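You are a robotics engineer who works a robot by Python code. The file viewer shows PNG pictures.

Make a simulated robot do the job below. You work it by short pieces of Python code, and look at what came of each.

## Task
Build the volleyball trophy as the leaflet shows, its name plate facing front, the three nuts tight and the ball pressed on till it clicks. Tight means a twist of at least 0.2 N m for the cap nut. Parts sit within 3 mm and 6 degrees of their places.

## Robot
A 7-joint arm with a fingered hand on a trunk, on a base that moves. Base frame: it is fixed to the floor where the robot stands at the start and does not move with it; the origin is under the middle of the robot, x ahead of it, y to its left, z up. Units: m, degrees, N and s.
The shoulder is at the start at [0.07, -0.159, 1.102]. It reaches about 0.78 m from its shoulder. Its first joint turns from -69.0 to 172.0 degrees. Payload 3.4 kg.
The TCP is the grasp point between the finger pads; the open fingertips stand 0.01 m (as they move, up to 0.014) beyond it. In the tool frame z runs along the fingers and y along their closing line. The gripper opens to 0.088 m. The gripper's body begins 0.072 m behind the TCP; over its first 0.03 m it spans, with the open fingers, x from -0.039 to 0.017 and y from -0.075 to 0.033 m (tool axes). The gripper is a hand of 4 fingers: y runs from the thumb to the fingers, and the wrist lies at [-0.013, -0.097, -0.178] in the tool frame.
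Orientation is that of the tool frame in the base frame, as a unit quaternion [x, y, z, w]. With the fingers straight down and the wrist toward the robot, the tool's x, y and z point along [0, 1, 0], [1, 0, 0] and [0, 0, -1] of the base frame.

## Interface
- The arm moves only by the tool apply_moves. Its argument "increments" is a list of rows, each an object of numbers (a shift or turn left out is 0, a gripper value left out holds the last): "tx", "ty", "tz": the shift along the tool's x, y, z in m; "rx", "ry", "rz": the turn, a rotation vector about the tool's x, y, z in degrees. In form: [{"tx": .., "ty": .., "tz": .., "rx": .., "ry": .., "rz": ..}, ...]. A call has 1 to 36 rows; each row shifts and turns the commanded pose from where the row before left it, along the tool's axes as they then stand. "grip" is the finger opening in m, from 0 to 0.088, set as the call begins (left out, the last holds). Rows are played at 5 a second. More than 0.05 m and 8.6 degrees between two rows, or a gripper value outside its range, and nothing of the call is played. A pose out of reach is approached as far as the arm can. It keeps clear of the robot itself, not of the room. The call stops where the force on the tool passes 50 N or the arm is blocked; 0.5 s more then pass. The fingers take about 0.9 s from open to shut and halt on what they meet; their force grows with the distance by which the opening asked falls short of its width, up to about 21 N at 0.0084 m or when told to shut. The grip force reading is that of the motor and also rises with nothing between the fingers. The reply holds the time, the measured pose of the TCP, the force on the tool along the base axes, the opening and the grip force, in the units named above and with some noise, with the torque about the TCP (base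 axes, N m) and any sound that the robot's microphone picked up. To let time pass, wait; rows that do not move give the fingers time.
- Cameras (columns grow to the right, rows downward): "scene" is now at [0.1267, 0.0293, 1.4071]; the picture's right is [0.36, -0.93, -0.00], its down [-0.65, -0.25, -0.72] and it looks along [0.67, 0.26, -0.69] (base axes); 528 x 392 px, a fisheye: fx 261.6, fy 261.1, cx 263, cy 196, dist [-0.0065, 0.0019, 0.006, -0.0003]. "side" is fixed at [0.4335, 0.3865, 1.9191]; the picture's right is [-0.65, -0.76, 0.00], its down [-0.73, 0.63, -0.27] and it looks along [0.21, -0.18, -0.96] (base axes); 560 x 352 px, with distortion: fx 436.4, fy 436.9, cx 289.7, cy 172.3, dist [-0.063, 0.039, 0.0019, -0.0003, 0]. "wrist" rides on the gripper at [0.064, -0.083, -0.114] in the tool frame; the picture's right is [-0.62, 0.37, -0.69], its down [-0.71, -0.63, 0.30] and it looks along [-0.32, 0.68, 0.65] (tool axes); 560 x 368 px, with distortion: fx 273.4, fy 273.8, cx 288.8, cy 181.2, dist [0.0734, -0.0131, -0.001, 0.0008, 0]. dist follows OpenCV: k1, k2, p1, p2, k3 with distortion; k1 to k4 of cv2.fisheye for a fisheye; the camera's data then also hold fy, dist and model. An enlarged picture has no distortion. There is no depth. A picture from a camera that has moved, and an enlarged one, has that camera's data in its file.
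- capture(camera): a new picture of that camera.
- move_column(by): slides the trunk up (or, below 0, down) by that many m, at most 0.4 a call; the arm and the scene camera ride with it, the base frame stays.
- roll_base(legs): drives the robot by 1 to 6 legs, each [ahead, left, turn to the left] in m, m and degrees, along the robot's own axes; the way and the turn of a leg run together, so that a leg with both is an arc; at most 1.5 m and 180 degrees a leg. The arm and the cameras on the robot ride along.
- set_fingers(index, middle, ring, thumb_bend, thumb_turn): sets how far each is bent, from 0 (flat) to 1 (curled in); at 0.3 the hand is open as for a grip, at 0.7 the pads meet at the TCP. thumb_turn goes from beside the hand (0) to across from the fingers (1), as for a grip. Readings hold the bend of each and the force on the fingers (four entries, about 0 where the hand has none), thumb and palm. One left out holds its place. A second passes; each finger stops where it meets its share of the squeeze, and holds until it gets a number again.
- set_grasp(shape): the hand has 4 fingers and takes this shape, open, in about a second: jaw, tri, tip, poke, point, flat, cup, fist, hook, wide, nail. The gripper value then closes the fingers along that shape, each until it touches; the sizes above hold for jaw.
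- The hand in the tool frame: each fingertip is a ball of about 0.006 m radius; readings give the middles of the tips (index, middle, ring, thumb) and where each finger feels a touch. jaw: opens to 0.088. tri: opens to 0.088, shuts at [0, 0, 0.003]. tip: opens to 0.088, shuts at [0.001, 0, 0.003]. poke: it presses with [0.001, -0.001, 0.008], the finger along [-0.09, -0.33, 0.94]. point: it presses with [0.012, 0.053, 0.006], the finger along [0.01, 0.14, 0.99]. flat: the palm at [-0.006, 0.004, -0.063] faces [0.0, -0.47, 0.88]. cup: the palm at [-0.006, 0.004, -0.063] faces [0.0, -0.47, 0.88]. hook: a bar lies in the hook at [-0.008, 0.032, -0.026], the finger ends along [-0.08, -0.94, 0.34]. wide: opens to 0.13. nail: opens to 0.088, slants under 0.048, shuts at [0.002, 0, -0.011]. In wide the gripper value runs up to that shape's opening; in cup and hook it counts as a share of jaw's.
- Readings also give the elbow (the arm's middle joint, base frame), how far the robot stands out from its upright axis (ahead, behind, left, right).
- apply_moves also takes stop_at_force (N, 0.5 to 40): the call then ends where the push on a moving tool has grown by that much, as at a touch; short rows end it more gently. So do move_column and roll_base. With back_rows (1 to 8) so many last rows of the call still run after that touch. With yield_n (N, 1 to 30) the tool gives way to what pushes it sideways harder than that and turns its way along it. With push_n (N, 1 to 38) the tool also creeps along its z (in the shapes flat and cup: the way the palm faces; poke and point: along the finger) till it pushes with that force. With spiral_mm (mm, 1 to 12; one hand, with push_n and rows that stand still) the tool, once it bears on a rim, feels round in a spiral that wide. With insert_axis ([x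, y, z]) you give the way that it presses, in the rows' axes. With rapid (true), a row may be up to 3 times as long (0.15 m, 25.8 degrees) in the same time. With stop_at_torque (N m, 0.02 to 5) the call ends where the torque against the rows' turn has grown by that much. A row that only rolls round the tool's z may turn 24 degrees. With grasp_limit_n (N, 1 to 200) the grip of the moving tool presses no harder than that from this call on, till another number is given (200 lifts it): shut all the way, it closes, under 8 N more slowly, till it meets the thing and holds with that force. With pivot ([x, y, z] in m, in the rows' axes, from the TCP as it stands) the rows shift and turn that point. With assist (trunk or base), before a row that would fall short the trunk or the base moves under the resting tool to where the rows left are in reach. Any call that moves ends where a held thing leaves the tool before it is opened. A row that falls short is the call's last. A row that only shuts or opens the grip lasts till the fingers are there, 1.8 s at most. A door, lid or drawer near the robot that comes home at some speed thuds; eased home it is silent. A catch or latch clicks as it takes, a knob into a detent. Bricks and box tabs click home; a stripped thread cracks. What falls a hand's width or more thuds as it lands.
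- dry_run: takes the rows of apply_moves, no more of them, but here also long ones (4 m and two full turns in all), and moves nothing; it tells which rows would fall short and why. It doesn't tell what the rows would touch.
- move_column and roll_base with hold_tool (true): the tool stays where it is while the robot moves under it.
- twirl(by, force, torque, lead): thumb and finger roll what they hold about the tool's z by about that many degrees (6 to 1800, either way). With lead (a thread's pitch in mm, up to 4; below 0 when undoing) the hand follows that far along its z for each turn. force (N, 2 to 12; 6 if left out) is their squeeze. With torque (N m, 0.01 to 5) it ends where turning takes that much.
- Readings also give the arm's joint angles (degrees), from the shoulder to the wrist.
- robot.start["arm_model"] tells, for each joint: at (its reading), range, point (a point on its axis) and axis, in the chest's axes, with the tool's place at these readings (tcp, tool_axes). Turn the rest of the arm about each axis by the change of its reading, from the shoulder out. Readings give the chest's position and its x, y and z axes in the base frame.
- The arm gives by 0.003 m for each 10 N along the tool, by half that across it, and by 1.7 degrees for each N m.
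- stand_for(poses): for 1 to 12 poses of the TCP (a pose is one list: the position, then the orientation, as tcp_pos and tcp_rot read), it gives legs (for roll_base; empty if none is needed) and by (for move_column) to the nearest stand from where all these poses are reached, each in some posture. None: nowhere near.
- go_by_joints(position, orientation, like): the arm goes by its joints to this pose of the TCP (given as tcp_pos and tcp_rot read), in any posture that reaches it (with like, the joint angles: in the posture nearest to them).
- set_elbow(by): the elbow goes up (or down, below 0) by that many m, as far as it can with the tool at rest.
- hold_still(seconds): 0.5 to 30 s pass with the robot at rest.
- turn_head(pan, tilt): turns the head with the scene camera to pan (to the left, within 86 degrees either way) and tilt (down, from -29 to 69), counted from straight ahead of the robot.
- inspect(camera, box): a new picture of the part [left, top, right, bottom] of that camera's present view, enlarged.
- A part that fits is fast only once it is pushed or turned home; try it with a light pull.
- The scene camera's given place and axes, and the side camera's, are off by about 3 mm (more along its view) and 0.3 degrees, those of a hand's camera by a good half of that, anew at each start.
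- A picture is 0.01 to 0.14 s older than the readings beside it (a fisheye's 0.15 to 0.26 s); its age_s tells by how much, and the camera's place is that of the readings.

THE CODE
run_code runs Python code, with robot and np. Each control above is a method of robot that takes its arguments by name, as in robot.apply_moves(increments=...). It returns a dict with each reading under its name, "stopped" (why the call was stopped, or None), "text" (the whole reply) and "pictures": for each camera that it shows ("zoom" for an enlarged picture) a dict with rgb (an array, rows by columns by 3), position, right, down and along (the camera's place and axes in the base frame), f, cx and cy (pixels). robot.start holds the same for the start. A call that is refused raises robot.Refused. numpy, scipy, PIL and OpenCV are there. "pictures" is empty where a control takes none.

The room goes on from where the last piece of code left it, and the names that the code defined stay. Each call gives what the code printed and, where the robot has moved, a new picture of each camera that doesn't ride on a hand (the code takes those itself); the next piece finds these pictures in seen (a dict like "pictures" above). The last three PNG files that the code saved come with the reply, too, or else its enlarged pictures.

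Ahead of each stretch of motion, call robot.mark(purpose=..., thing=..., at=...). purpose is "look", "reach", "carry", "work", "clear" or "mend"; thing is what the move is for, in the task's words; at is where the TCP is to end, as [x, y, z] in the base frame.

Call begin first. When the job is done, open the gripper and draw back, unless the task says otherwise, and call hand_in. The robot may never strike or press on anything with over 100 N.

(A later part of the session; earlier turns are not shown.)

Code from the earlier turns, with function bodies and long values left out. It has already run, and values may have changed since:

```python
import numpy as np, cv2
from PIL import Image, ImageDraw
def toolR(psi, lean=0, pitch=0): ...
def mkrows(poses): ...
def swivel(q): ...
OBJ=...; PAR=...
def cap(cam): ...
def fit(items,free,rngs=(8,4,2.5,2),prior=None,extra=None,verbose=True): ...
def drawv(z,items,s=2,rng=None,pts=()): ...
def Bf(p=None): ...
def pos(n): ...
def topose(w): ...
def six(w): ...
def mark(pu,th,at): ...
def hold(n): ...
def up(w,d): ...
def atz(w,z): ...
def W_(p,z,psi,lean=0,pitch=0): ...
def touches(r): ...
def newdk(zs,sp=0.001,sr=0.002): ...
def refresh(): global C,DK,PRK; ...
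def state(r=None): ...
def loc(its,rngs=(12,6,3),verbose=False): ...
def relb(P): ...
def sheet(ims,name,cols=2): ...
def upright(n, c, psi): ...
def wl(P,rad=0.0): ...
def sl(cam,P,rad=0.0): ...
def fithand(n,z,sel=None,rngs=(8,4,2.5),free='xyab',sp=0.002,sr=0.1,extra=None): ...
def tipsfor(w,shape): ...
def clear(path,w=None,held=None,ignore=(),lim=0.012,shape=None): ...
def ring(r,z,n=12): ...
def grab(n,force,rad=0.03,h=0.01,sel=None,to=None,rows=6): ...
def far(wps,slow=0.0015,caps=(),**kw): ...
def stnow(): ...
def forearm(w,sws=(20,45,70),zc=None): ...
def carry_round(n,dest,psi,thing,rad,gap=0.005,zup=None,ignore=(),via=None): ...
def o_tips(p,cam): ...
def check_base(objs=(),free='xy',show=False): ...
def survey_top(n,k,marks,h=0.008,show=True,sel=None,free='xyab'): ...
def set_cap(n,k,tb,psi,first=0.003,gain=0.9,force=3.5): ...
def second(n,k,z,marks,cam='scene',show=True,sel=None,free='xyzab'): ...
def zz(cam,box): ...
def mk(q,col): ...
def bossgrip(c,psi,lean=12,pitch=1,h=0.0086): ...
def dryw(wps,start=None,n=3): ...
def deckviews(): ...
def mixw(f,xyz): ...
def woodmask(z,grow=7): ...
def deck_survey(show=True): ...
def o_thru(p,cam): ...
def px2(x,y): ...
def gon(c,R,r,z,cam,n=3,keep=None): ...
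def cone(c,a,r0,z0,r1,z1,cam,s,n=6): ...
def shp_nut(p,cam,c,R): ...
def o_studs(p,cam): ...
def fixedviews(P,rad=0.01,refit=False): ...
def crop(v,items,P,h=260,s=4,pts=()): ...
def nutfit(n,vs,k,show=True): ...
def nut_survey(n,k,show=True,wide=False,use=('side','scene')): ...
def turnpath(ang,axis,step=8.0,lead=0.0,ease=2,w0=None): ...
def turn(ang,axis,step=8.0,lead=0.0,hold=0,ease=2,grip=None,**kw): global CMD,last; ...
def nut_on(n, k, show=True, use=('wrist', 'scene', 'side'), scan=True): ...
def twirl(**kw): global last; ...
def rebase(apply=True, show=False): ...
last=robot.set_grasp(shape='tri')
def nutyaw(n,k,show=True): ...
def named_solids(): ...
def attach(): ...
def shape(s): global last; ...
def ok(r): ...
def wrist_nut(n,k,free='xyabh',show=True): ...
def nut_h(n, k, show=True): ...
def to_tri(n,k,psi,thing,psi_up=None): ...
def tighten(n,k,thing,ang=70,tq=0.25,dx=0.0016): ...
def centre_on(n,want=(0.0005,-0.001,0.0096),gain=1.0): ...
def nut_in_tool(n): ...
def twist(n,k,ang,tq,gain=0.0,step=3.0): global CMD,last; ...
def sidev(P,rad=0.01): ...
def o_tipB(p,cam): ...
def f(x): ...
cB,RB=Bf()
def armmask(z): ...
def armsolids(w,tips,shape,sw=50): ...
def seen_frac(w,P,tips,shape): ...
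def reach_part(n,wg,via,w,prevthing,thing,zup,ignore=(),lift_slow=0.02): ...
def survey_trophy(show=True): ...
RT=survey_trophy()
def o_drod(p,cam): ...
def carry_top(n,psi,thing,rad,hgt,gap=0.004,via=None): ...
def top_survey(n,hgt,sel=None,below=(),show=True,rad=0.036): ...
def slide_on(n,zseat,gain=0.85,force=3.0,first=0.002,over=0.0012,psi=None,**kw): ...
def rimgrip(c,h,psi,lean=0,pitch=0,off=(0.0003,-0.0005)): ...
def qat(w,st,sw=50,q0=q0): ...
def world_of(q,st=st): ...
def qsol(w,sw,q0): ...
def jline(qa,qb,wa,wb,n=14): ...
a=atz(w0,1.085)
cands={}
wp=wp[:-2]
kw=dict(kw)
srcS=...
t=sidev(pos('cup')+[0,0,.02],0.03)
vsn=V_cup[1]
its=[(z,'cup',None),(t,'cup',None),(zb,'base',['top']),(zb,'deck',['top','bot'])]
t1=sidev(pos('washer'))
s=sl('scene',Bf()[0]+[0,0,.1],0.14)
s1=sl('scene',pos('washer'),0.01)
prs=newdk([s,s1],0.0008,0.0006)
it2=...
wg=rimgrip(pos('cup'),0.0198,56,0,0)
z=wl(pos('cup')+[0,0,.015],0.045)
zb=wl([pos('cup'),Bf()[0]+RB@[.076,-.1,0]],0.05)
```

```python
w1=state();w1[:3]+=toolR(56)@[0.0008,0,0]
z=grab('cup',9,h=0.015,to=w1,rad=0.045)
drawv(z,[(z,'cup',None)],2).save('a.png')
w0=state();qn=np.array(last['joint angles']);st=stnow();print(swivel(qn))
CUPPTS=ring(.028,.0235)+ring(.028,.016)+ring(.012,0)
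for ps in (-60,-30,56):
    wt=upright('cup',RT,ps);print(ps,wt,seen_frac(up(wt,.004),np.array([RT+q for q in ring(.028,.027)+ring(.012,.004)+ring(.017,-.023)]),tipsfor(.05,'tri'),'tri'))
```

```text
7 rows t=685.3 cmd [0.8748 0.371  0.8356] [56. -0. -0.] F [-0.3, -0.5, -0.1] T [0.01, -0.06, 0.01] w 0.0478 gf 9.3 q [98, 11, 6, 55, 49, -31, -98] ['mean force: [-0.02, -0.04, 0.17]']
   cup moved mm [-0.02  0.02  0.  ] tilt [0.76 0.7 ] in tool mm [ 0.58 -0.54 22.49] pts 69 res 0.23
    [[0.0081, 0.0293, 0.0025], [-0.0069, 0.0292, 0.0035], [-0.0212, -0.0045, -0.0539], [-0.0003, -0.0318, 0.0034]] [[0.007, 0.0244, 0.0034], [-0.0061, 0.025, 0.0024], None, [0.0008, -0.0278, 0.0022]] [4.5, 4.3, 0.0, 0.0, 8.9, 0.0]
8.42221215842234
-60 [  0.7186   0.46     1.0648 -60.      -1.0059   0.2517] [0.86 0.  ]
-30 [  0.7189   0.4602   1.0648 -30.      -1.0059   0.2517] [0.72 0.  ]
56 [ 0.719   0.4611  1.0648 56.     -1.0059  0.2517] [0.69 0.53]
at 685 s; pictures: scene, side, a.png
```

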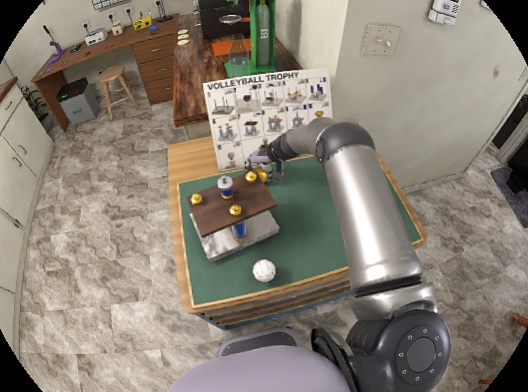

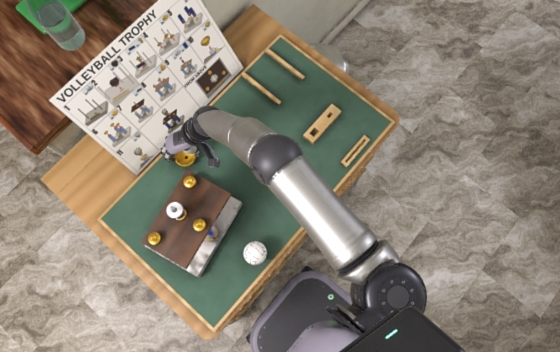

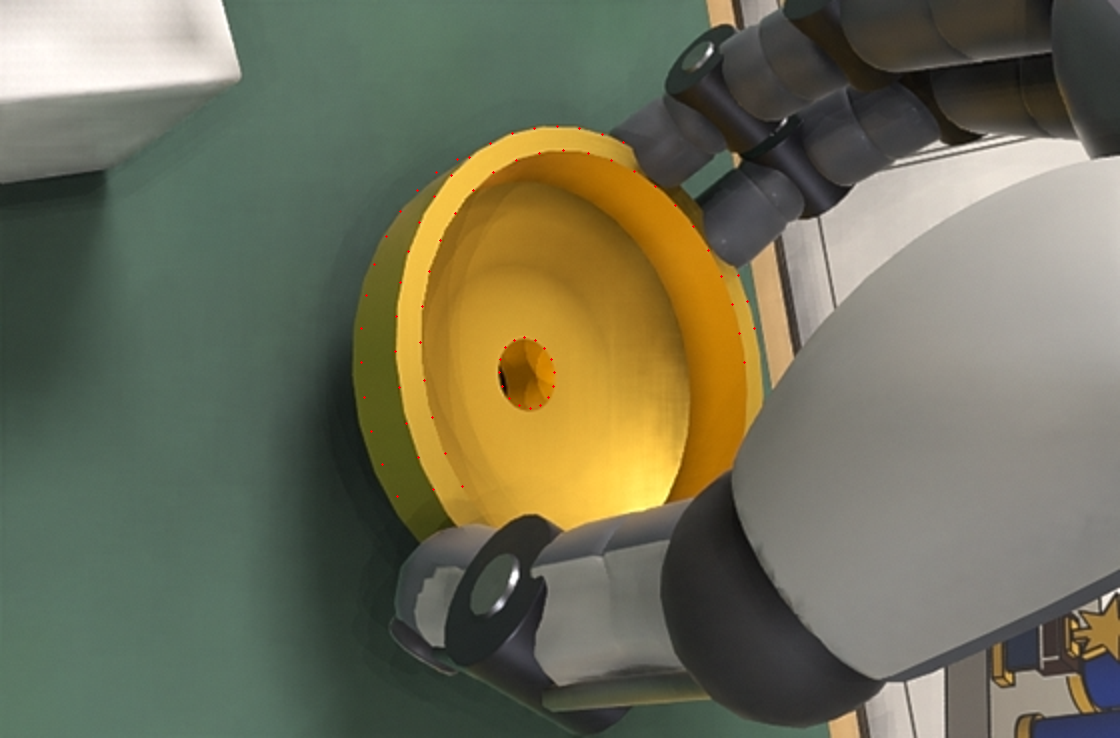

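```python
CS=['top','inner','hole'];fithand('cup',z,CS,rngs=(4,2.5));hold('cup')
wt=upright('cup',RT,-60);hv=up(w0,0.11);qb=qsol(hv,10,[117,10,1,68,46,-35,-92])
for xy_,zz_,ps,sw in (((.80,.35),1.07,0,35),((.79,.34),1.08,5,25),((.80,.33),1.06,0,45)):
    v=six(W_(xy_,zz_,ps));qa=qsol(v,sw,[130,30,35,100,80,40,-100]);J=jline(qb,qa,hv,v,9);print(np.round(qa),'max tilt',np.round(np.abs(J[:,4:]).max(0),1))
    wp=list(J)+[atz(wt+0.03*(v-wt),wt[2]+0.04),up(wt,0.004)];kw=dict(blend=[0.03]*(len(wp)-3)+[0.06,0.025],slow=0.0015,wmax=7.5,ease=4,vmax=0.04)
    path=far(wp,only=True,**kw);res=clear(path[:-2],held=('cup',CUPPTS),lim=0.04)
    ext=[topose(q) for q in path]+[topose(six(W_((.70,.45),1.12,-100))),topose(six(W_((.68,.44),1.12,-150)))]
    print('    ',robot.dry_run(increments=mkrows(ext))['text'].split('\nfingertips')[0][:160]);cands[(xy_,ps)]=(wp,kw,J)
```

```text
cup moved mm [-0.  0.  0.] tilt [0.77 0.7 ] in tool mm [ 0.58 -0.53 22.49] pts 63 res 0.21
[ 147.   28.   23.  108.   91.   36. -103.] max tilt [ 1.6 12.2]
25 every row is in reach
   clearance: marble-held 23mm@0.0, capM-camera 30mm@0.0, tube3-camera 35mm@0.0, nut3-camera 38mm@1.2, washer-held 31mm@23.0, deck-camera 24mm@0.0, deckrod-held 13mm@23.0 (23 rows)
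     every row is in reach
[ 154.   21.   13.  111.  102.   24. -113.] max tilt [ 1.9 12.3]
25 every row is in reach
   clearance: marble-held 23mm@0.0, capM-camera 30mm@0.0, tube3-camera 35mm@0.0, nut3-camera 38mm@1.2, washer-held 31mm@23.0, deck-camera 24mm@0.0, deckrod-held 13mm@23.0 (23 rows)
     every row is in reach
[ 143.   37.   28.  110.   83.   42. -103.] max tilt [ 1.5 11.9]
25 every row is in reach
   clearance: marble-held 23mm@0.0, capM-camera 30mm@0.0, tube3-camera 35mm@0.0, nut3-camera 38mm@1.2, washer-held 31mm@23.0, deck-camera 24mm@0.0, deckrod-held 13mm@23.0 (23 rows)
     every row is in reach
at 685 s; pictures: scene, side
```

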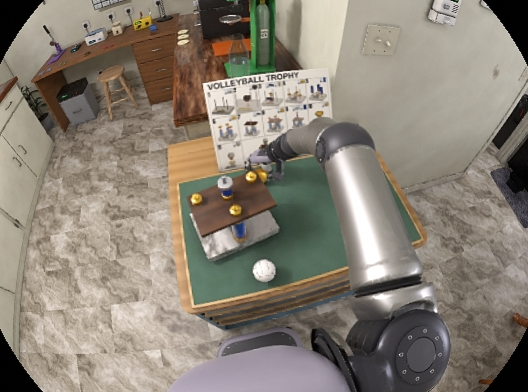

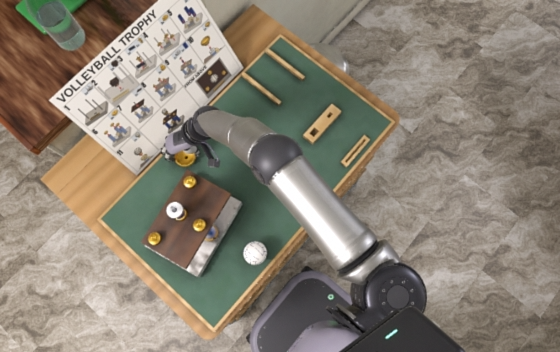

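```python
wp,kw,J=cands[((.80,.35),0)]
mark('carry','gold cup',wt);ok(far(wp,hold=2,**kw));print(last['fingertips'],touches(last),last['finger forces'])
PAR['rod0']=0.058
vs=top_survey('cup',0.023,sel=CS,below=('washer','spacer'),rad=0.045)
```

```text
27 rows t=690.8 cmd [0.7179 0.46   1.0695] [-60.   -1.    0.3] F [-0.1, 0.3, -0.6] T [-0.01, 0.01, 0.02] w 0.0475 gf 9.1 q [145, -8, 33, 95, 128, 71, -52] ['mean force: [0.24, -0.22, -0.36]']
[[0.0077, 0.028, 0.0031], [-0.0082, 0.0276, 0.0042], [-0.0213, -0.0035, -0.0563], [-0.0003, -0.0318, 0.0034]] [[0.0077, 0.0245, 0.0027], [-0.0065, 0.0252, 0.0029], None, [0.0012, -0.0274, 0.0025]] [4.7, 4.5, 0.0, 0.0, 8.9, 0.0]
   true-cmd mm [-0.04  0.53 -0.25] deg [-0.04  0.01  0.04]
   cup moved mm [ 0.04 -0.11  0.  ] tilt [-0.09  0.14] in tool mm [ 0.57 -0.41 22.49] pts 59 res 0.28
   true-cmd [ 0.01  0.6  -0.03] in tool [ 1.   -1.25 21.53] tilt [0.35 0.15] part - rod tip [-0.22  1.57  5.66] [64, 62]
at 691 s; pictures: scene, side, a.png
```

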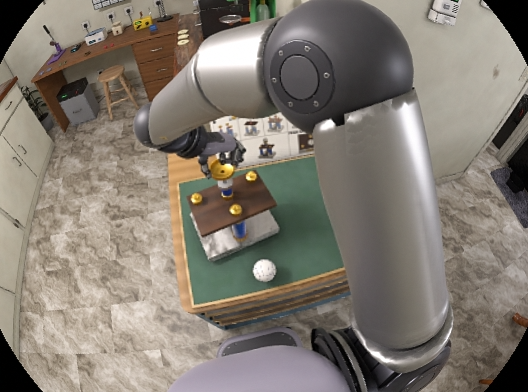

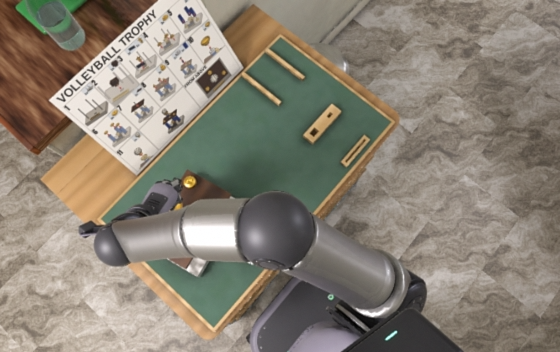

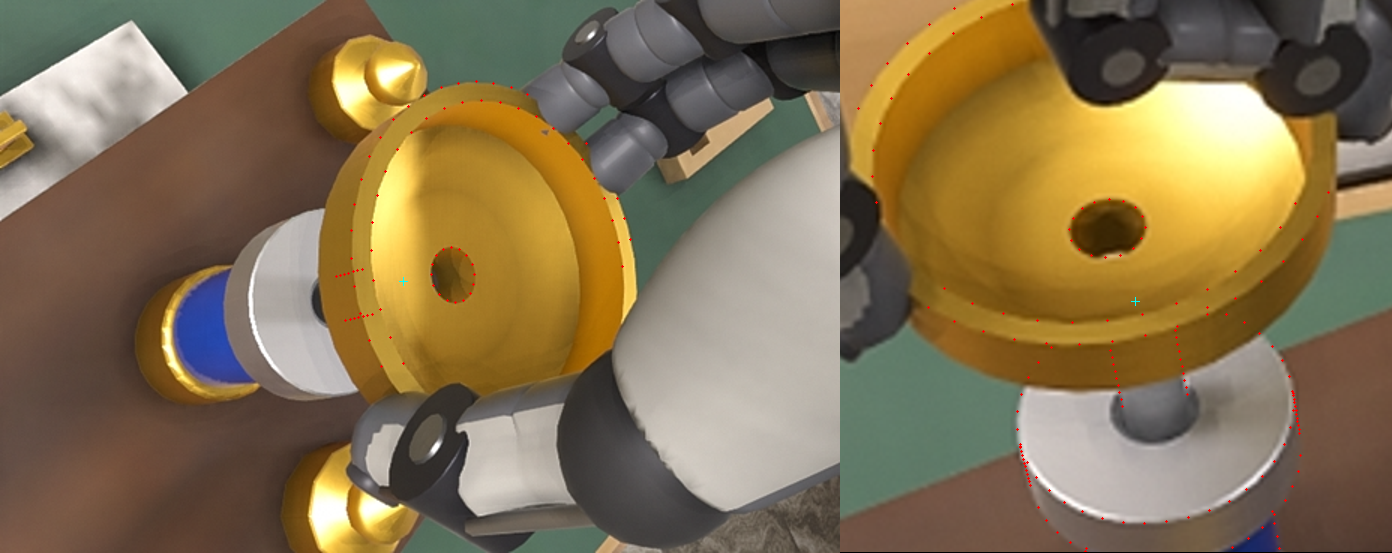

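```python
ZC=pos('washer')[2]+PAR['w_h']+0.0005
r=slide_on('cup',ZC,gain=0.85,first=0.0025)
print(last['fingertips'],touches(last),last['finger forces'])
PAR['rod0']=0.066
vs=top_survey('cup',0.023,sel=CS,below=('spacer',),rad=0.045);print('above washer %.2f'%((pos('cup')[2]-ZC)*1e3))
```

```text
15 rows t=694.3 cmd [0.7184 0.4588 1.0431] [-59.7  -0.9   0. ] F [-2.1, -1.3, 2.4] T [-0.01, -0.03, -0.01] w 0.0441 gf 8.8 q [142, -9, 32, 96, 126, 69, -49] ['mean force: [-0.27, -1.12, 2.9]', "stopped in row 15: the force on the tool changed by as much as was asked; the commanded pose now lies on the row's line, as far along as the tool got"]
[[0.007, 0.0262, 0.0029], [-0.0068, 0.0264, 0.0026], [-0.0213, -0.0035, -0.0563], [-0.0004, -0.0305, 0.0029]] [[0.0072, 0.0247, 0.0023], [-0.0062, 0.0244, 0.0029], None, [0.0013, -0.0289, 0.0021]] [4.6, 5.3, 0.1, 0.1, 8.8, 0.0]
   true-cmd mm [ 0.09  0.56 -0.51] deg [0.01 0.06 0.03]
   cup moved mm [ 0.19 -0.64  0.  ] tilt [-0.65  0.25] in tool mm [ 0.83 -0.6  21.53] pts 50 res 0.23
   true-cmd [-0.01  0.54 -0.48] in tool [ 1.23 -1.5  20.62] tilt [-0.13  0.36] part - rod tip [  0.05   0.46 -20.27] [53, 45]
above washer 1.06
at 694 s; pictures: scene, side, a.png
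```

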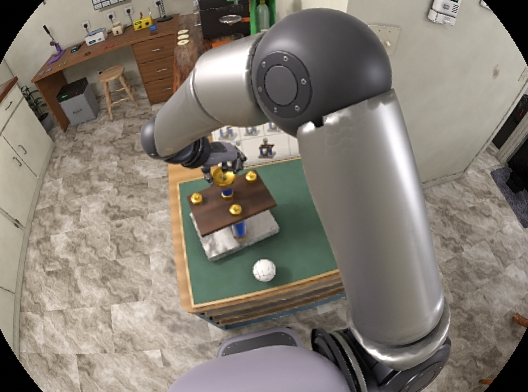

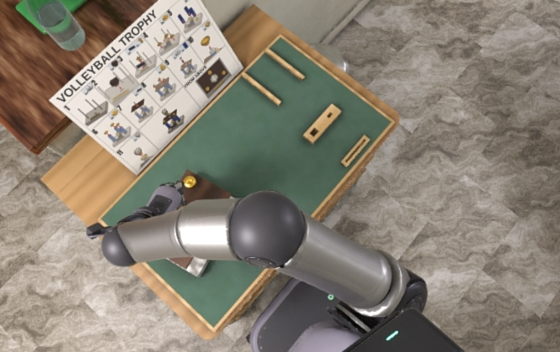

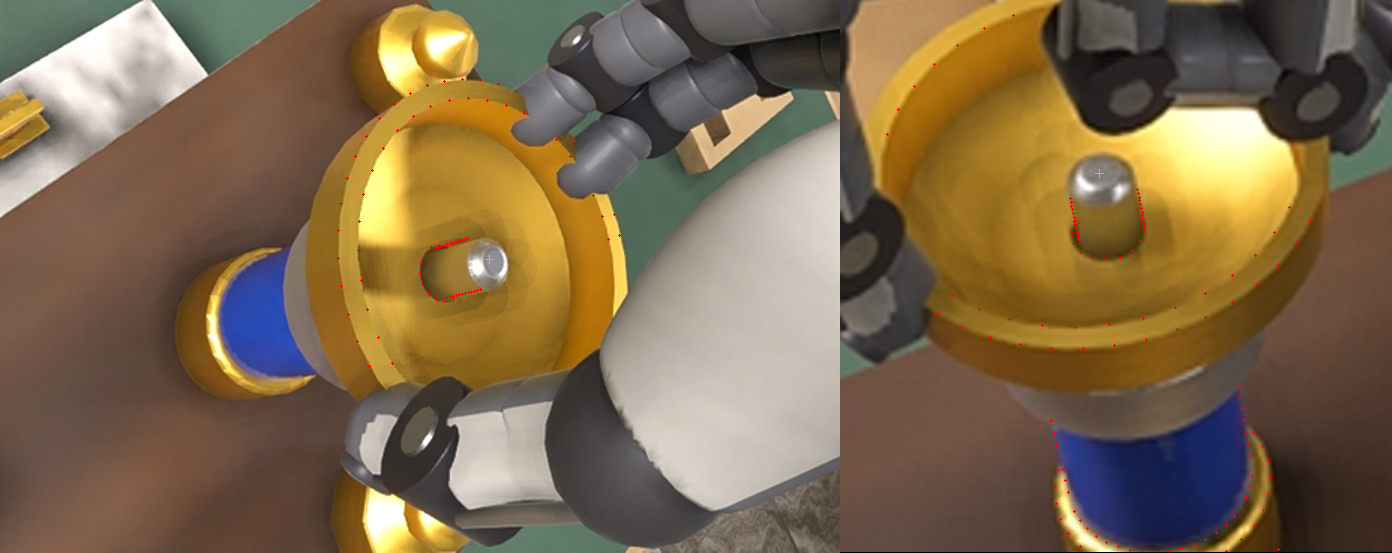

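```python
import inspect as _i
import re as _re
def findsrc(name):
    outs=[]
    for k,v in list(globals().items()):
        if isinstance(v,str) and ('def '+name+'(') in v:
            i=v.index('def '+name+'(')
            m=_re.search(r'\n(?=[^\s#])',v[i:])
            outs.append((k,v[i:i+(m.start() if m else len(v))]))
    return outs
for nme in ['go','far','still','clear','dryw','reach_part','grab','upright','carry_top','top_survey','slide_on','place_done','shp_ball','shp_cup','rimgrip','centre','hold','follow']:
    o=findsrc(nme)
    print(nme,[ (k,len(s_)) for k,s_ in o])
print(OBJ['ball'], OBJ['cup'])
print(PAR)
```

```text
88468742594, 'e153_3': -0.0011418519186441628, 'e153_4': 0.003030428279642596, 'e153_5': 0.0033732010110314845, 'e154_0': 0.0036479144576315762, 'e154_1': 0.0007265431303081838, 'e154_2': -0.0022109236262350764, 'e154_3': 0.001996026008836422, 'e154_4': 0.002361748439226042, 'e154_5': 0.009140297903342162, 'e155_0': 0.0005, 'e155_1': 0.00035, 'e155_2': -0.0006, 'e155_3': 0.0, 'e155_4': 0.0, 'e155_5': 0.0, 'e156_0': 0.0005, 'e156_1': 0.00035, 'e156_2': -0.0006, 'e156_3': 0.0, 'e156_4': 0.0, 'e156_5': 0.0, 'e157_0': 0.0011283701610214475, 'e157_1': -0.0007716818968756899, 'e157_2': -0.00020249306123188018, 'e157_3': 4.5843451835018146e-05, 'e157_4': 0.00012758776046775476, 'e157_5': -3.112901118526199e-05, 'e158_0': 0.0011283701610214475, 'e158_1': -0.0007716818968756899, 'e158_2': -0.00020249306123188018, 'e158_3': 4.5843451835018146e-05, 'e158_4': 0.00012758776046775476, 'e158_5': -3.112901118526199e-05, 'e159_0': 0.001183650025970868, 'e159_1': 0.00022666947348505168, 'e159_2': -0.0007600857746358406, 'e159_3': 0.0006627528806399195, 'e159_4': -0.0014748628246170168, 'e159_5': -0.0014843848259512534, 'e160_0': 0.0005360495446338988, 'e160_1':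 0.00020989404234533017, 'e160_2': 5.215517361167679e-05, 'e160_3': -8.554004185394156e-05, 'e160_4': -2.296719169329998e-05, 'e160_5': 3.868545774644653e-05, 'e161_0': 0.0004062190036880481, 'e161_1': 0.00016894535450092475, 'e161_2': -7.407852744428824e-05, 'e161_3': -5.986530135388604e-05, 'e161_4': -0.0001543335908806383, 'e161_5': -5.761538571495014e-05, 'e162_0': 0.0009550579986054244, 'e162_1': -0.000356712261580362, 'e162_2': 0.00017296773359548143, 'e162_3': 0.00023923487291947445, 'e162_4': -0.0007244125511942353, 'e162_5': -0.0001253428328756247, 'e163_0': 0.0007354060225196609, 'e163_1': 0.000999983936462834, 'e163_2': 0.000244971104196385, 'e163_3': 0.00039341638068593666, 'e163_4': -0.00043498144575344075, 'e163_5': -0.00029246758814206617, 'e164_0': 0.0007543138409863678, 'e164_1': 0.0009358602400442079, 'e164_2': -8.62418381380824e-06, 'e164_3': 0.00029339766698202537, 'e164_4': -0.0004144513053009736, 'e164_5': -0.00020972311946293934, 'e165_0': 0.0010737212947326425, 'e165_1': -7.715476789295455e-05, 'e165_2': -0.00015917825184435513, 'e165_3': 0.00017618419913590603, 'e165_4': 1.4315447765936013e-05, 'e165_5': -0.00015581217841174468, 'e166_0': 0.0005, 'e166_1': 0.00035, 'e166_2': -0.0006, 'e166_3': 0.0, 'e166_4': 0.0, 'e166_5': 0.0, 'e167_0': 0.0005, 'e167_1': 0.00035, 'e167_2': -0.0006, 'e167_3': 0.0, 'e167_4': 0.0, 'e167_5': 0.0, 'e168_0': 0.001332779734349417, 'e168_1': 0.000955459268358509, 'e168_2': -0.0005038146722092243, 'e168_3': -0.00012870390719182495, 'e168_4': 0.00011722450877640924, 'e168_5': -8.530578131959009e-05, 'e169_0': 0.00042086829053193165, 'e169_1': 3.376440021551641e-05, 'e169_2': -0.001167708930253999, 'e169_3': 0.0001877765487237528, 'e169_4': -0.002204503879548993, 'e169_5': -0.002918704929687111, 'e170_0': 0.0005318225807882626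, 'e170_1': 0.00022449957135433002, 'e170_2': -0.0012053741575710215, 'e170_3': -0.000508353496588489, 'e170_4': -0.002281038144837292, 'e170_5': 0.0017596883859900508, 'e171_0': 4.524407206640076e-05, 'e171_1': 0.0005275953168794524, 'e171_2': -0.0007953014193649099, 'e171_3': -0.0008937032267736038, 'e171_4': 0.0027492214448507322, 'e171_5': 0.0001699944833846694, 'e172_0': 7.723716954241229e-05, 'e172_1': 0.0009368318537058231, 'e172_2': -0.0012445843401121149, 'e172_3': -3.340065295600498e-05, 'e172_4': 0.0012074878111655919, 'e172_5': 0.0025147555288968166, 'e173_0': 0.0011316863191751642, 'e173_1': 0.00031431077699534235, 'e173_2': 0.00019598008104892658, 'e173_3': 0.0006335272459092634, 'e173_4': -7.357256055470764e-05, 'e173_5': -1.0233070426374314e-06, 'e174_0': 0.00012125670516342003, 'e174_1': 0.00026303966082238207, 'e174_2': -8.808656527058836e-05, 'e174_3': -0.0003278197387386183, 'e174_4': -9.653926149885734e-05, 'e174_5': 2.440181427951616e-05, 'e175_0': 0.0011316863191751642, 'e175_1': 0.00031431077699534235, 'e175_2': 0.00019598008104892658, 'e175_3': 0.0006335272459092634, 'e175_4': -7.357256055470764e-05, 'e175_5': -1.0233070426374314e-06, 'rod0': 0.066, 'e176_0': 0.0006557300929941008, 'e176_1': 0.0008380228663978102, 'e176_2': -0.0008327817052622346, 'e176_3': 0.0009188789876552879, 'e176_4': 0.0009633326028016756, 'e176_5': -0.0004968509072594474, 'e177_0': 0.0002823237573100166, 'e177_1': 0.0004055073478600125, 'e177_2': -0.000340471719318752, 'e177_3': -0.00017503737230421622, 'e177_4': -0.00023364245949420353, 'e177_5': -7.79652668055506e-05, 'e178_0': -8.388686052833242e-05, 'e178_1': 0.0003180060707235129, 'e178_2': -0.0005954183121459038, 'e178_3': 0.0001360426213001605, 'e178_4': 0.00020465721957928711, 'e178_5': 0.00019444051710228668, 'e179_0':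 0.00021072035884867765, 'e179_1': 0.0005020008198040485, 'e179_2': -0.0003939254631866349, 'e179_3': -0.00017791050094871817, 'e179_4': -0.0001835918395717, 'e179_5': -6.447956434347805e-05, 'e180_0': 0.00025102969651521453, 'e180_1': -1.3047596502420279e-05, 'e180_2': -0.0003081812801261751, 'e180_3': 1.320597186071393e-05, 'e180_4': -0.00013863254861242981, 'e180_5': 3.898975605348545e-07, 'e181_0': -9.862150210053015e-07, 'e181_1': 0.0002884109372824166, 'e181_2': -8.712655634581527e-05, 'e181_3': -0.0001504637144607021, 'e181_4': -0.00014263434497350648, 'e181_5': 3.2663406218419544e-06, 'e182_0': 0.00025102969651521453, 'e182_1': -1.3047596502420279e-05, 'e182_2': -0.0003081812801261751, 'e182_3': 1.320597186071393e-05, 'e182_4': -0.00013863254861242981, 'e182_5': 3.898975605348545e-07, 'e183_0': 0.0003623608036984201, 'e183_1': 0.0002610836730481269, 'e183_2': -0.0005989328713800501, 'e183_3': 0.00015814425204348047, 'e183_4': 0.0004954424672950128, 'e183_5': -0.0013666636726766372, 'e184_0': 0.00016046449733136335, 'e184_1': 0.0003487905974184887, 'e184_2': -0.00043310751239710707, 'e184_3': -0.0001714518744090426, 'e184_4': -0.0003279781250483689, 'e184_5': -3.3698187933631115e-05, 'e185_0': 0.00011148231667582067, 'e185_1': 0.00010979732051660054, 'e185_2': -0.0007406699522571697, 'e185_3': 0.0003293892197845022, 'e185_4': 0.0016614113510383516, 'e185_5': 0.001033244195280152, 'e186_0': 7.348208291263226e-05, 'e186_1': 0.0004274261701237429, 'e186_2': -0.0002567885586981006, 'e186_3': -0.0003059716510259481, 'e186_4': -0.0002587373415217091, 'e186_5': -2.4654776347724857e-05, 'e187_0': 0.0002905769976336153, 'e187_1': -0.0003336188874015957, 'e187_2': -0.001206948402010727, 'e187_3': 0.00031639357985498894, 'e187_4': 0.0002098440015691577, 'e187_5': 7.385641337636286e-07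, 'e188_0': 8.632032422397537e-06, 'e188_1': 0.000294862237664949, 'e188_2': 5.397401706201164e-05, 'e188_3': -0.00032685806262910526, 'e188_4': -0.00016349645999866495, 'e188_5': 7.911293473898482e-05, 'e189_0': 0.001350022089513218, 'e189_1': -0.0001966712337376348, 'e189_2': -0.0009346657382738767, 'e189_3': -3.774521152033083e-05, 'e189_4': 0.00032552288038277397, 'e189_5': -0.0004859678234967385, 'e190_0': 0.001350022089513218, 'e190_1': -0.0001966712337376348, 'e190_2': -0.0009346657382738767, 'e190_3': -3.774521152033083e-05, 'e190_4': 0.00032552288038277397, 'e190_5': -0.0004859678234967385, 'e191_0': 8.315260638761224e-06, 'e191_1': 0.0006018908125775778, 'e191_2': -3.05415868958563e-05, 'e191_3': -0.0005078732905985829, 'e191_4': 0.0005112801396719653, 'e191_5': 0.0007725246590168922, 'e192_0': 0.0004088896116691342, 'e192_1': 0.00024315742686443334, 'e192_2': -0.0005670568082345004, 'e192_3': 1.9161741111806654e-05, 'e192_4': -0.00023873607213931687, 'e192_5': -0.00011760171529937103, 'e193_0': -1.0520512397484e-05, 'e193_1': 0.0005371959798091518, 'e193_2': -0.00048423982709195446, 'e193_3': 0.00020484770806625206, 'e193_4': 0.0007290581705113882, 'e193_5': 0.0003379086210048449, 'e194_0': 0.00024136746273880754, 'e194_1': 0.0005000983676182414, 'e194_2': -0.00024952439180705565, 'e194_3': -0.00019563970142239914, 'e194_4': -0.00020788063882792865, 'e194_5': -6.637348197330512e-05}
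at 694 s; pictures: none, as the robot has not moved
```

```python
rs=robot.capture(camera='scene')['pictures']['scene']; rd=robot.capture(camera='side')['pictures']['side']; rw=robot.capture(camera='wrist')['pictures']['wrist']
for nm_,p_ in (('c_scene',rs),('c_side',rd),('c_wrist',rw)):
    Image.fromarray(p_['rgb']).resize((p_['rgb'].shape[1]*2,p_['rgb'].shape[0]*2),Image.LANCZOS).save(nm_+'.png')
print(rs['position'],rs['along'])
```

```text
[0.3565 0.4146 1.4867] [ 0.5562 -0.0583 -0.829 ]
at 694 s; pictures: c_scene.png, c_side.png, c_wrist.png
```

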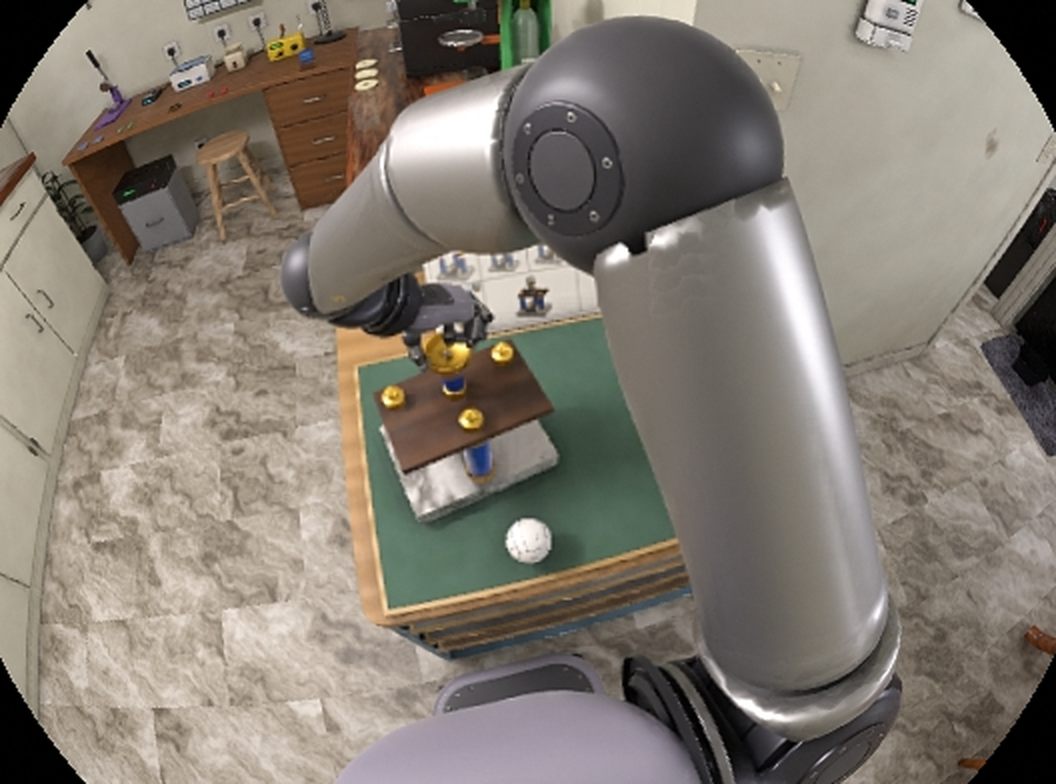

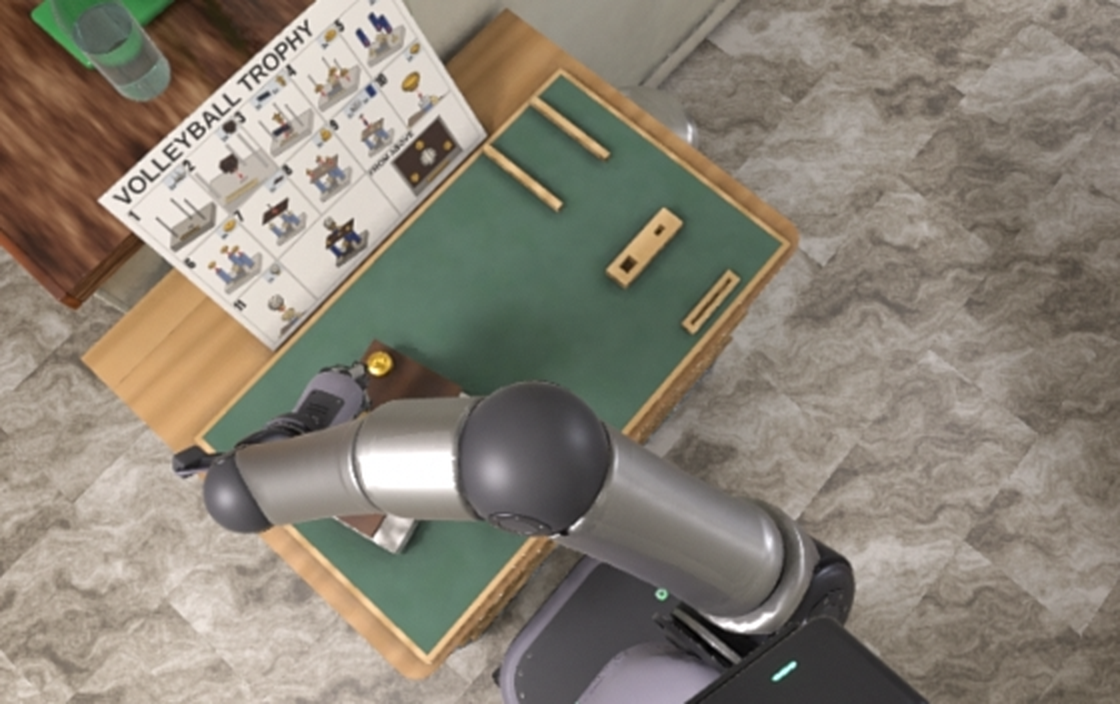

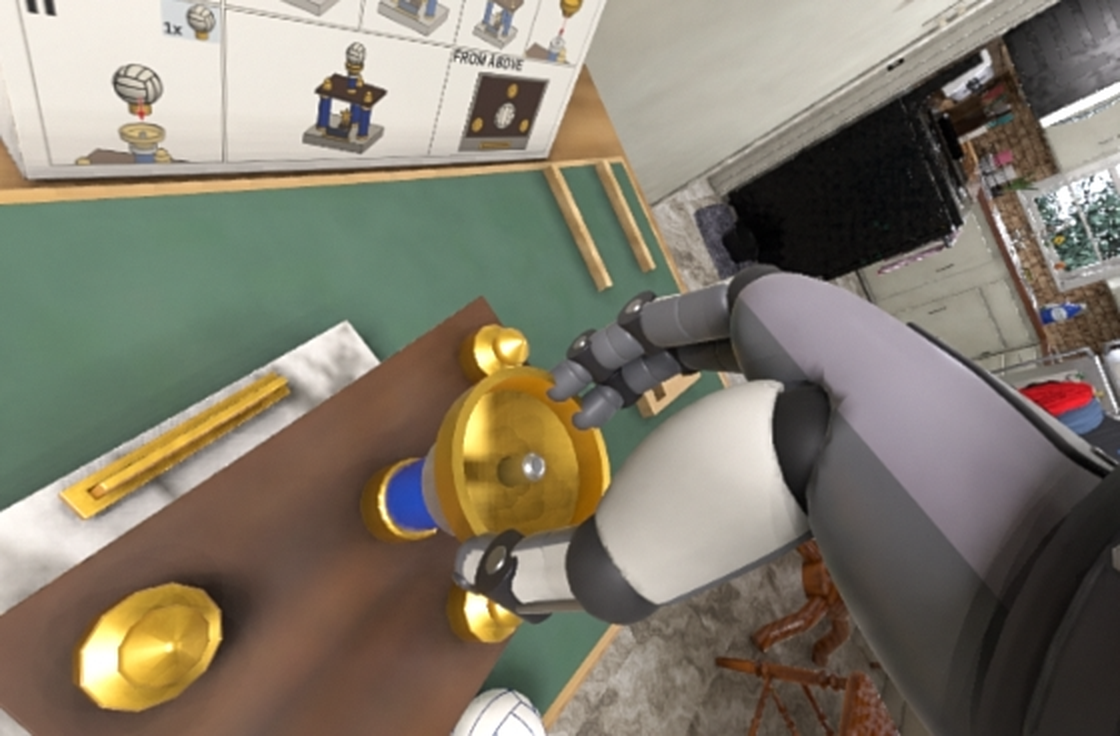

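```python
for nme in ['go','far','still','clear','dryw','reach_part','grab','upright','carry_top','top_survey','slide_on','place_done','shp_ball','shp_cup','rimgrip','centre','hold','follow']:
    o=findsrc(nme)
    print(nme,[ (k,len(s_)) for k,s_ in o])
print(OBJ['ball'], OBJ['cup'])
print({k:v for k,v in PAR.items() if not _re.match(r'e\d+_\d',k)})
```

```text
go [('lib6', 918), ('lib10', 796)]
far [('lib8', 77), ('lib10', 62), ('lib13', 155)]
still [('lib6', 195), ('lib10', 285)]
clear [('lib12', 1383)]
dryw []
reach_part []
grab [('lib13', 412)]
upright []
carry_top []
top_survey []
slide_on []
place_done []
shp_ball [('lib5', 122)]
shp_cup [('lib5', 232)]
rimgrip []
centre []
hold [('lib7', 82)]
follow [('lib7', 61)]
<function addobj.<locals>.<lambda> at 0x7f0c609ff1a0> <function addobj.<locals>.<lambda> at 0x7f0c609ff6a0>
{'wrist0': 0.002507792051024166, 'wrist1': 0.0007375683914361193, 'wrist2': -0.0015884445114703947, 'wrist3': 0.003780182225963965, 'wrist4': -0.002114054996065778, 'wrist5': -3.438229722086094e-05, 'scene0': 0.002107652587555233, 'scene1': -0.003274560387897678, 'scene2': 0.006165342478236256, 'scene3': -0.001979916592145351, 'scene4': -0.0015347789749787424, 'scene5': 0.0010278413075184463, 'side0': -8.212759664691045e-05, 'side1': -0.0005310998584420411, 'side2': 0.0022055723860099543, 'side3': -0.0044750015180108505, 'side4': -0.0005358986834691583, 'side5': -0.0006047894607830218, 'bx': 0.7162459625331133, 'by': 0.4602608129547014, 'bz': 0.8440261301488661, 'bh': 0.3615021856966512, 'ha': 0.07637236342809943, 'hb': 0.1048907136410227, 'ra': 0.021488267800241025, 'rb': 0.07189702026365216, 'rc': -0.04845666747515351, 'rr': 0.002879079589068297, 'pa': 0.013248772571414817, 'pha': 0.007515422562914831, 'phb': 0.010298402330923972, 'sa': 0.06409888918220114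, 'sh': 0.00786110731993462, 'sha': 0.006870385200483909, 'shb': 0.046802090461461505, 'sia': 0.0027294462582004644, 'sib': 0.04053838019644592, 'mz': 0.8122128519120958, 'f_t': 0.015678682303621308, 'f_s': 0.012955324920157473, 'f_o': 0.003414774286702216, 'f_h': 0.009744381516873252, 'f_r': 0.019967812839860627, 't_r': 0.016926203246777873, 't_i': 0.013360368873416318, 't_h': 0.08971403640022112, 's_r': 0.01196279867338946, 's_i': 0.004569473126447128, 's_h': 0.03112678131132345, 'w_r': 0.01693622066038804, 'w_i': 0.005606400378226276, 'w_h': 0.009170307780749407, 'n_h': 0.01193124155091214, 'n_r': 0.013435590691929263, 'u_h': 0.02307882116056114, 'u_r': 0.02793637045205577, 'u_i': 0.02485774635616093, 'u_b': 0.01642190880994356, 'u_d': 0.009171550598525332, 'u_o': 0.004371098792374504, 'v_h': 0.04389446098502541, 'v_r': 0.027699146486069418, 'v_s': 0.011974220404345638, 'p_a': 0.012807750492014392, 'p_b': 0.017991139397161713, 'p_h': 0.023839556501707892, 'p_sa': 0.003934249085980223, 'p_sb': 0.007337217795796188, 'l_a': 0.0018780789193914569, 'l_b': 0.03976542694146003, 'l_h': 0.02935897916548119, 'd_c': -0.013389148099704153, 'd_a': 0.058296535250265256, 'd_b': 0.09486192882564443, 'd_h': 0.011513535086753892, 'd_ra': 0.020055172596321735, 'd_o': 0.003714011120008224, 'd_bh': 0.013039193482671114, 'd_br': 0.013928474375251531, 'd_rr': 0.004009374502634988, 'foot1x': 0.761773888672101, 'foot1y': 0.40061070719343916, 'foot1z': 0.03181327823677027, 'foot1a': 0.0, 'foot1b': 0.0, 'foot1h': 0.0, 'foot2x': 0.6709212148784758, 'foot2y': 0.4431226720741674, 'foot2z': 0.03181327823677027, 'foot2a': 0.0, 'foot2b': 0.0, 'foot2h': 0.0, 'foot3x': 0.7109168518029896, 'foot3y': 0.5351108480560489, 'foot3z': 0.03181327823677027, 'foot3a': 0.0, 'foot3b': 0.0, 'foot3h': 0.0, 'capLx':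 0.7109168518029896, 'capLy': 0.5351108480560489, 'capLz': 0.1273148122225412, 'capLa': 0.0, 'capLb': 0.0, 'capLh': 0.0, 'capMx': 0.761773888672101, 'capMy': 0.40061070719343916, 'capMz': 0.1272084158845196, 'capMa': 0.0, 'capMb': 0.0, 'capMh': 0.0, 'tubeLx': 0.7109168518029896, 'tubeLy': 0.5351108480560489, 'tubeLz': 0.04239941275942456, 'tubeLa': 0.0, 'tubeLb': 0.0, 'tubeLh': 0.0, 'tube2x': 0.6709212148784758, 'tube2y': 0.4431226720741674, 'tube2z': 0.04250914217547618, 'tube2a': 0.0, 'tube2b': 0.0, 'tube2h': 0.0, 'tube3x': 0.761773888672101, 'tube3y': 0.40061070719343916, 'tube3z': 0.042141828196120786, 'tube3a': 0.0, 'tube3b': 0.0, 'tube3h': 0.0, 'nut2x': 0.7109168518029896, 'nut2y': 0.5351108480560489, 'nut2z': 0.153183034856465, 'nut2a': 0.0, 'nut2b': 0.0, 'nut2h': 0.3210511777244809, 'nut3x': 0.761773888672101, 'nut3y': 0.40061070719343916, 'nut3z': 0.153183034856465, 'nut3a': 0.0, 'nut3b': 0.0, 'nut3h': 0.02494720608001285, 'washerx': 0.7186860535639116, 'washery': 0.46089026479655293, 'washerz': 0.1990897429103699, 'washera': 0.0, 'washerb': 0.0, 'washerh': 0.0, 'capRx': 0.6709212148784758, 'capRy': 0.4431226720741674, 'capRz': 0.12673014675475336, 'capRa': 0.0, 'capRb': 0.0, 'capRh': 0.0, 'spacerx': 0.7187814464844142, 'spacery': 0.46090336696298373, 'spacerz': 0.1666911625332203, 'spacera': 0.0, 'spacerb': 0.0, 'spacerh': 0.0, 'nut1x': 0.6709212148784758, 'nut1y': 0.4431226720741674, 'nut1z': 0.15338052095049637, 'nut1a': 0.0, 'nut1b': 0.0, 'nut1h': -0.04681430855118034, 'cupx': 0.718370963577024, 'cupy': 0.46110453696826015, 'cupz': 0.20982102307970757, 'cupa': -0.0022671047528683348, 'cupb': 0.006245738999289477, 'cuph': -2.017846025362969, 'ballx': 0.559808767512961, 'bally': 0.3889498322728897, 'ballz': 0.0, 'balla': 0.0, 'ballb': 0.0, 'ballh': 0.0, 'plinthx':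 0.7286384217099845, 'plinthy': 0.46494663520897606, 'plinthz': 0.03153647381409695, 'plintha': -0.0073868936272301795, 'plinthb': 0.006079376454525026, 'plinthh': 0.39225720046008744, 'platex': 0.776201921712839, 'platey': 0.482931290524245, 'platez': 0.03172197412884494, 'platea': 0.0060359639714632155, 'plateb': -0.0010991435235475462, 'plateh': 0.3768458998337084, 'deckx': 0.7184637212284137, 'decky': 0.46073095445325557, 'deckz': 0.140729708922387, 'decka': 0.0007825800190080553, 'deckb': 0.0002421582215442386, 'deckh': 0.3558717504635769, 'starx': 0.7286384217099845, 'stary': 0.46494663520897606, 'starz': 0.05565283473847815, 'stara': 0.0, 'starb': 0.0, 'starh': 0.3839724354387525, 'r_fa': 0.005583859401344653, 'r_fb': 0.010765254925886989, 'r_fh': 0.0028961446820519113, 'r_o': 0.023697912604580318, 'r_i': 0.010011715526034599, 'r_c': 0.02897084112325255, 'r_t': 0.004059316499604549, 'r_pa': 0.0029, 'r_pb': 0.007, 'r_pl': 0.0095, 'k_z': 0.8195276432787904, 'k_a': 0.009931817261329252, 'k_b': 0.049918226162803045, 'tip0': 0.101, 'hx': 6.839094454739653e-05, 'hy': 0.00013782116229691302, 'tx': -0.001078819896441137, 'ty': -5.867591499571613e-06, 'hr': 0.0036788815911974145, 'tr': 0.0021991586969892867, 'tr2': 0.003, 'n_ar': 0.008221523168020722, 'n_az': 0.02253143435080929, 'n_t': 0.029, 'n_b': 0.0003, 'n_lr': 0.007419470231662806, 'n_lz': 0.016614679647380275, 'rod0': 0.066}
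at 694 s; pictures: none, as the robot has not moved
```

```python
for nme in ['go','far','still','clear','grab','shp_ball','shp_cup','hold','follow','handsolids','tipsfor']:
    o=findsrc(nme)
    if o: print(o[-1][1]);print()
import linecache
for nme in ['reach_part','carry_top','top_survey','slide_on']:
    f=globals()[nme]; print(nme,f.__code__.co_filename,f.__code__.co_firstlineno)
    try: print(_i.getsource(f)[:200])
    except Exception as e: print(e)
```

```text
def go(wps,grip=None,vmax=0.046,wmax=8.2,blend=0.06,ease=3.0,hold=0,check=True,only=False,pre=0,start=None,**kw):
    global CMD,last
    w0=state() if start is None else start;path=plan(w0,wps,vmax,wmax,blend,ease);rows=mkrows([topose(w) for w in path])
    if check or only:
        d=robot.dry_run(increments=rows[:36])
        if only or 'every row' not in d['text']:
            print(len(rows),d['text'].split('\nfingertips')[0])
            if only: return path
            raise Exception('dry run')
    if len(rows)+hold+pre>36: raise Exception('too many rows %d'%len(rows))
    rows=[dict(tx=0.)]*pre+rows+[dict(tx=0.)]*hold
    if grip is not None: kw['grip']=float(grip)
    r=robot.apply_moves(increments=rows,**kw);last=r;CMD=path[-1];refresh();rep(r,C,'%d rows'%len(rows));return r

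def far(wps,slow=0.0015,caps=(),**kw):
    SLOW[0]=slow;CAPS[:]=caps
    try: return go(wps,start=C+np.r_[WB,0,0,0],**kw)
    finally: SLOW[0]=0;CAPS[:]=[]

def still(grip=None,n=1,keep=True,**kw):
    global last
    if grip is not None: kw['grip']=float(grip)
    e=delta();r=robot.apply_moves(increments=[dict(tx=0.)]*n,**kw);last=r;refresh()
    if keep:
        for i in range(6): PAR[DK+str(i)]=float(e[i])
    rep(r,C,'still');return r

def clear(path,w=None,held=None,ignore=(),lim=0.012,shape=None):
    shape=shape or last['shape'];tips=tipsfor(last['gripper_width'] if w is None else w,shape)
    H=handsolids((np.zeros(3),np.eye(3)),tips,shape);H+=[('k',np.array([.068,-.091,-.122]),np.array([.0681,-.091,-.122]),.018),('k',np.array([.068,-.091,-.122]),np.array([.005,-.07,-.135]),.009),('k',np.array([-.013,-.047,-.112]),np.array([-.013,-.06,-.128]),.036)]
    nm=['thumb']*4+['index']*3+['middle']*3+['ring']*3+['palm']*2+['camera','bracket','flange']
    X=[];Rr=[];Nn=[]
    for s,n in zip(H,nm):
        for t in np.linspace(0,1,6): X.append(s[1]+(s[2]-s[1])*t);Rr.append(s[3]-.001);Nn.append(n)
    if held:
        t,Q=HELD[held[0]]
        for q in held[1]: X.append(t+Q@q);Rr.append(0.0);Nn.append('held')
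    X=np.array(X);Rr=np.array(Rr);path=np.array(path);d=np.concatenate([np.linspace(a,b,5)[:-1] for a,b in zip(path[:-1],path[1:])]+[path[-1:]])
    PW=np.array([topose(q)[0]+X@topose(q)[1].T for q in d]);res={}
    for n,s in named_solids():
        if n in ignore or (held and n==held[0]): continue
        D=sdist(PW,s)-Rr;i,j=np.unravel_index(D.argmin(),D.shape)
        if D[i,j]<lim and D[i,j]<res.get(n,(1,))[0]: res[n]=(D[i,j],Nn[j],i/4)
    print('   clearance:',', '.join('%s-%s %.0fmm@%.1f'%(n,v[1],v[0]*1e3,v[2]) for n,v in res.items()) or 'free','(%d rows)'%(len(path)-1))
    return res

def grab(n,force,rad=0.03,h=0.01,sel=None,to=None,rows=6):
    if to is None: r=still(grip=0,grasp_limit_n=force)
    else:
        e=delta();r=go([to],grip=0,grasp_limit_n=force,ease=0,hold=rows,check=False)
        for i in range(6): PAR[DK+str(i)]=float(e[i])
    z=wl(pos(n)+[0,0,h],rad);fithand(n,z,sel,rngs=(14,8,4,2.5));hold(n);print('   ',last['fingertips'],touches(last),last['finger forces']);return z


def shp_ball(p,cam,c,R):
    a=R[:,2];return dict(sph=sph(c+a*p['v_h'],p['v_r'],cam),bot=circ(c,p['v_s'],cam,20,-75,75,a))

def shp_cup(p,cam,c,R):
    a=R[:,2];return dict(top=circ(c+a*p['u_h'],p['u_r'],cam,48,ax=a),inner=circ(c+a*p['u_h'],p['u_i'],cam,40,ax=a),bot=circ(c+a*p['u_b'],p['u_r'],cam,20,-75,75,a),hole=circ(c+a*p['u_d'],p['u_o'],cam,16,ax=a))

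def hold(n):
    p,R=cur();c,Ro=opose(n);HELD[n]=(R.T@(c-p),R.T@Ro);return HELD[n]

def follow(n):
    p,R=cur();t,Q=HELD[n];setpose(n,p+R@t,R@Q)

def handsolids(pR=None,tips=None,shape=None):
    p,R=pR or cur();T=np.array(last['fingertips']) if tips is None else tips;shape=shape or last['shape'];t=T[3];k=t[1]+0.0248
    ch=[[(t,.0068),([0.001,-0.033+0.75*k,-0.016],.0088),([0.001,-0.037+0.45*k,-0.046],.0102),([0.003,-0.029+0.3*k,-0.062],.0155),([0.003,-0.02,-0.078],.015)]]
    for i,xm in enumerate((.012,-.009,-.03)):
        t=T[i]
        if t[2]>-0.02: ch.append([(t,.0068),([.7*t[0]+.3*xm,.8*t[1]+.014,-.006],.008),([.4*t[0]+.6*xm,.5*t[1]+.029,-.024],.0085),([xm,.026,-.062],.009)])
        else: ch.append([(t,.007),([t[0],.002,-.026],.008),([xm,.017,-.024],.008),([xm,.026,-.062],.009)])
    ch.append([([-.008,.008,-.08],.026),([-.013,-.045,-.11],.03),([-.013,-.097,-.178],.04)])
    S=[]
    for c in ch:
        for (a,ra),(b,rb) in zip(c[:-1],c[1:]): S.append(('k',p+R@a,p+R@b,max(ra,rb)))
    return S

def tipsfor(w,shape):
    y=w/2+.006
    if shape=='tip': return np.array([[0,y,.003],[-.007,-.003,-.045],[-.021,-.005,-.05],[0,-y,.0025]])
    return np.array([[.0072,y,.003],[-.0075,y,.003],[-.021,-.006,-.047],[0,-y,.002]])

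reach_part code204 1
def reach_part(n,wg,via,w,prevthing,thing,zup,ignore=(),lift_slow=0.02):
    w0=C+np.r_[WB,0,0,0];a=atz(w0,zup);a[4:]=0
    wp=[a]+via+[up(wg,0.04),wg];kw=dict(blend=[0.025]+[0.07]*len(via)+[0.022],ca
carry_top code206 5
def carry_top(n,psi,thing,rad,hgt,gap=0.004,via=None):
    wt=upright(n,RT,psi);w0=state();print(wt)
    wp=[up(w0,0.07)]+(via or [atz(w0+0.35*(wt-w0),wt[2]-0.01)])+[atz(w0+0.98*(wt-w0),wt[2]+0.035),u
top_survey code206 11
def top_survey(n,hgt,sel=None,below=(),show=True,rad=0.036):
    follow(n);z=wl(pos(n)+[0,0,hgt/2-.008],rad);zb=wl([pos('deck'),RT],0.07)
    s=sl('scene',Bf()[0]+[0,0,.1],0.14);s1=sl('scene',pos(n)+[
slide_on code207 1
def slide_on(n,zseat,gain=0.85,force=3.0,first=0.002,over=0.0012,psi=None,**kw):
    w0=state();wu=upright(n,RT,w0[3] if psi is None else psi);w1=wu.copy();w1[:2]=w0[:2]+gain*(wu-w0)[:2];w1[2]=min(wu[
at 694 s; pictures: none, as the robot has not moved
```

```python
za_=robot.inspect(camera='wrist',box=[20,0,130,90])['pictures']['zoom']
zb_2=robot.inspect(camera='wrist',box=[140,5,290,90])['pictures']['zoom']
zc_=robot.inspect(camera='scene',box=[235,240,295,300])['pictures']['zoom']
Image.fromarray(za_['rgb']).save('a1.png');Image.fromarray(zb_2['rgb']).save('a2.png');Image.fromarray(zc_['rgb']).save('a3.png')
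```

```text
at 694 s; pictures: a1.png, a2.png, a3.png
```

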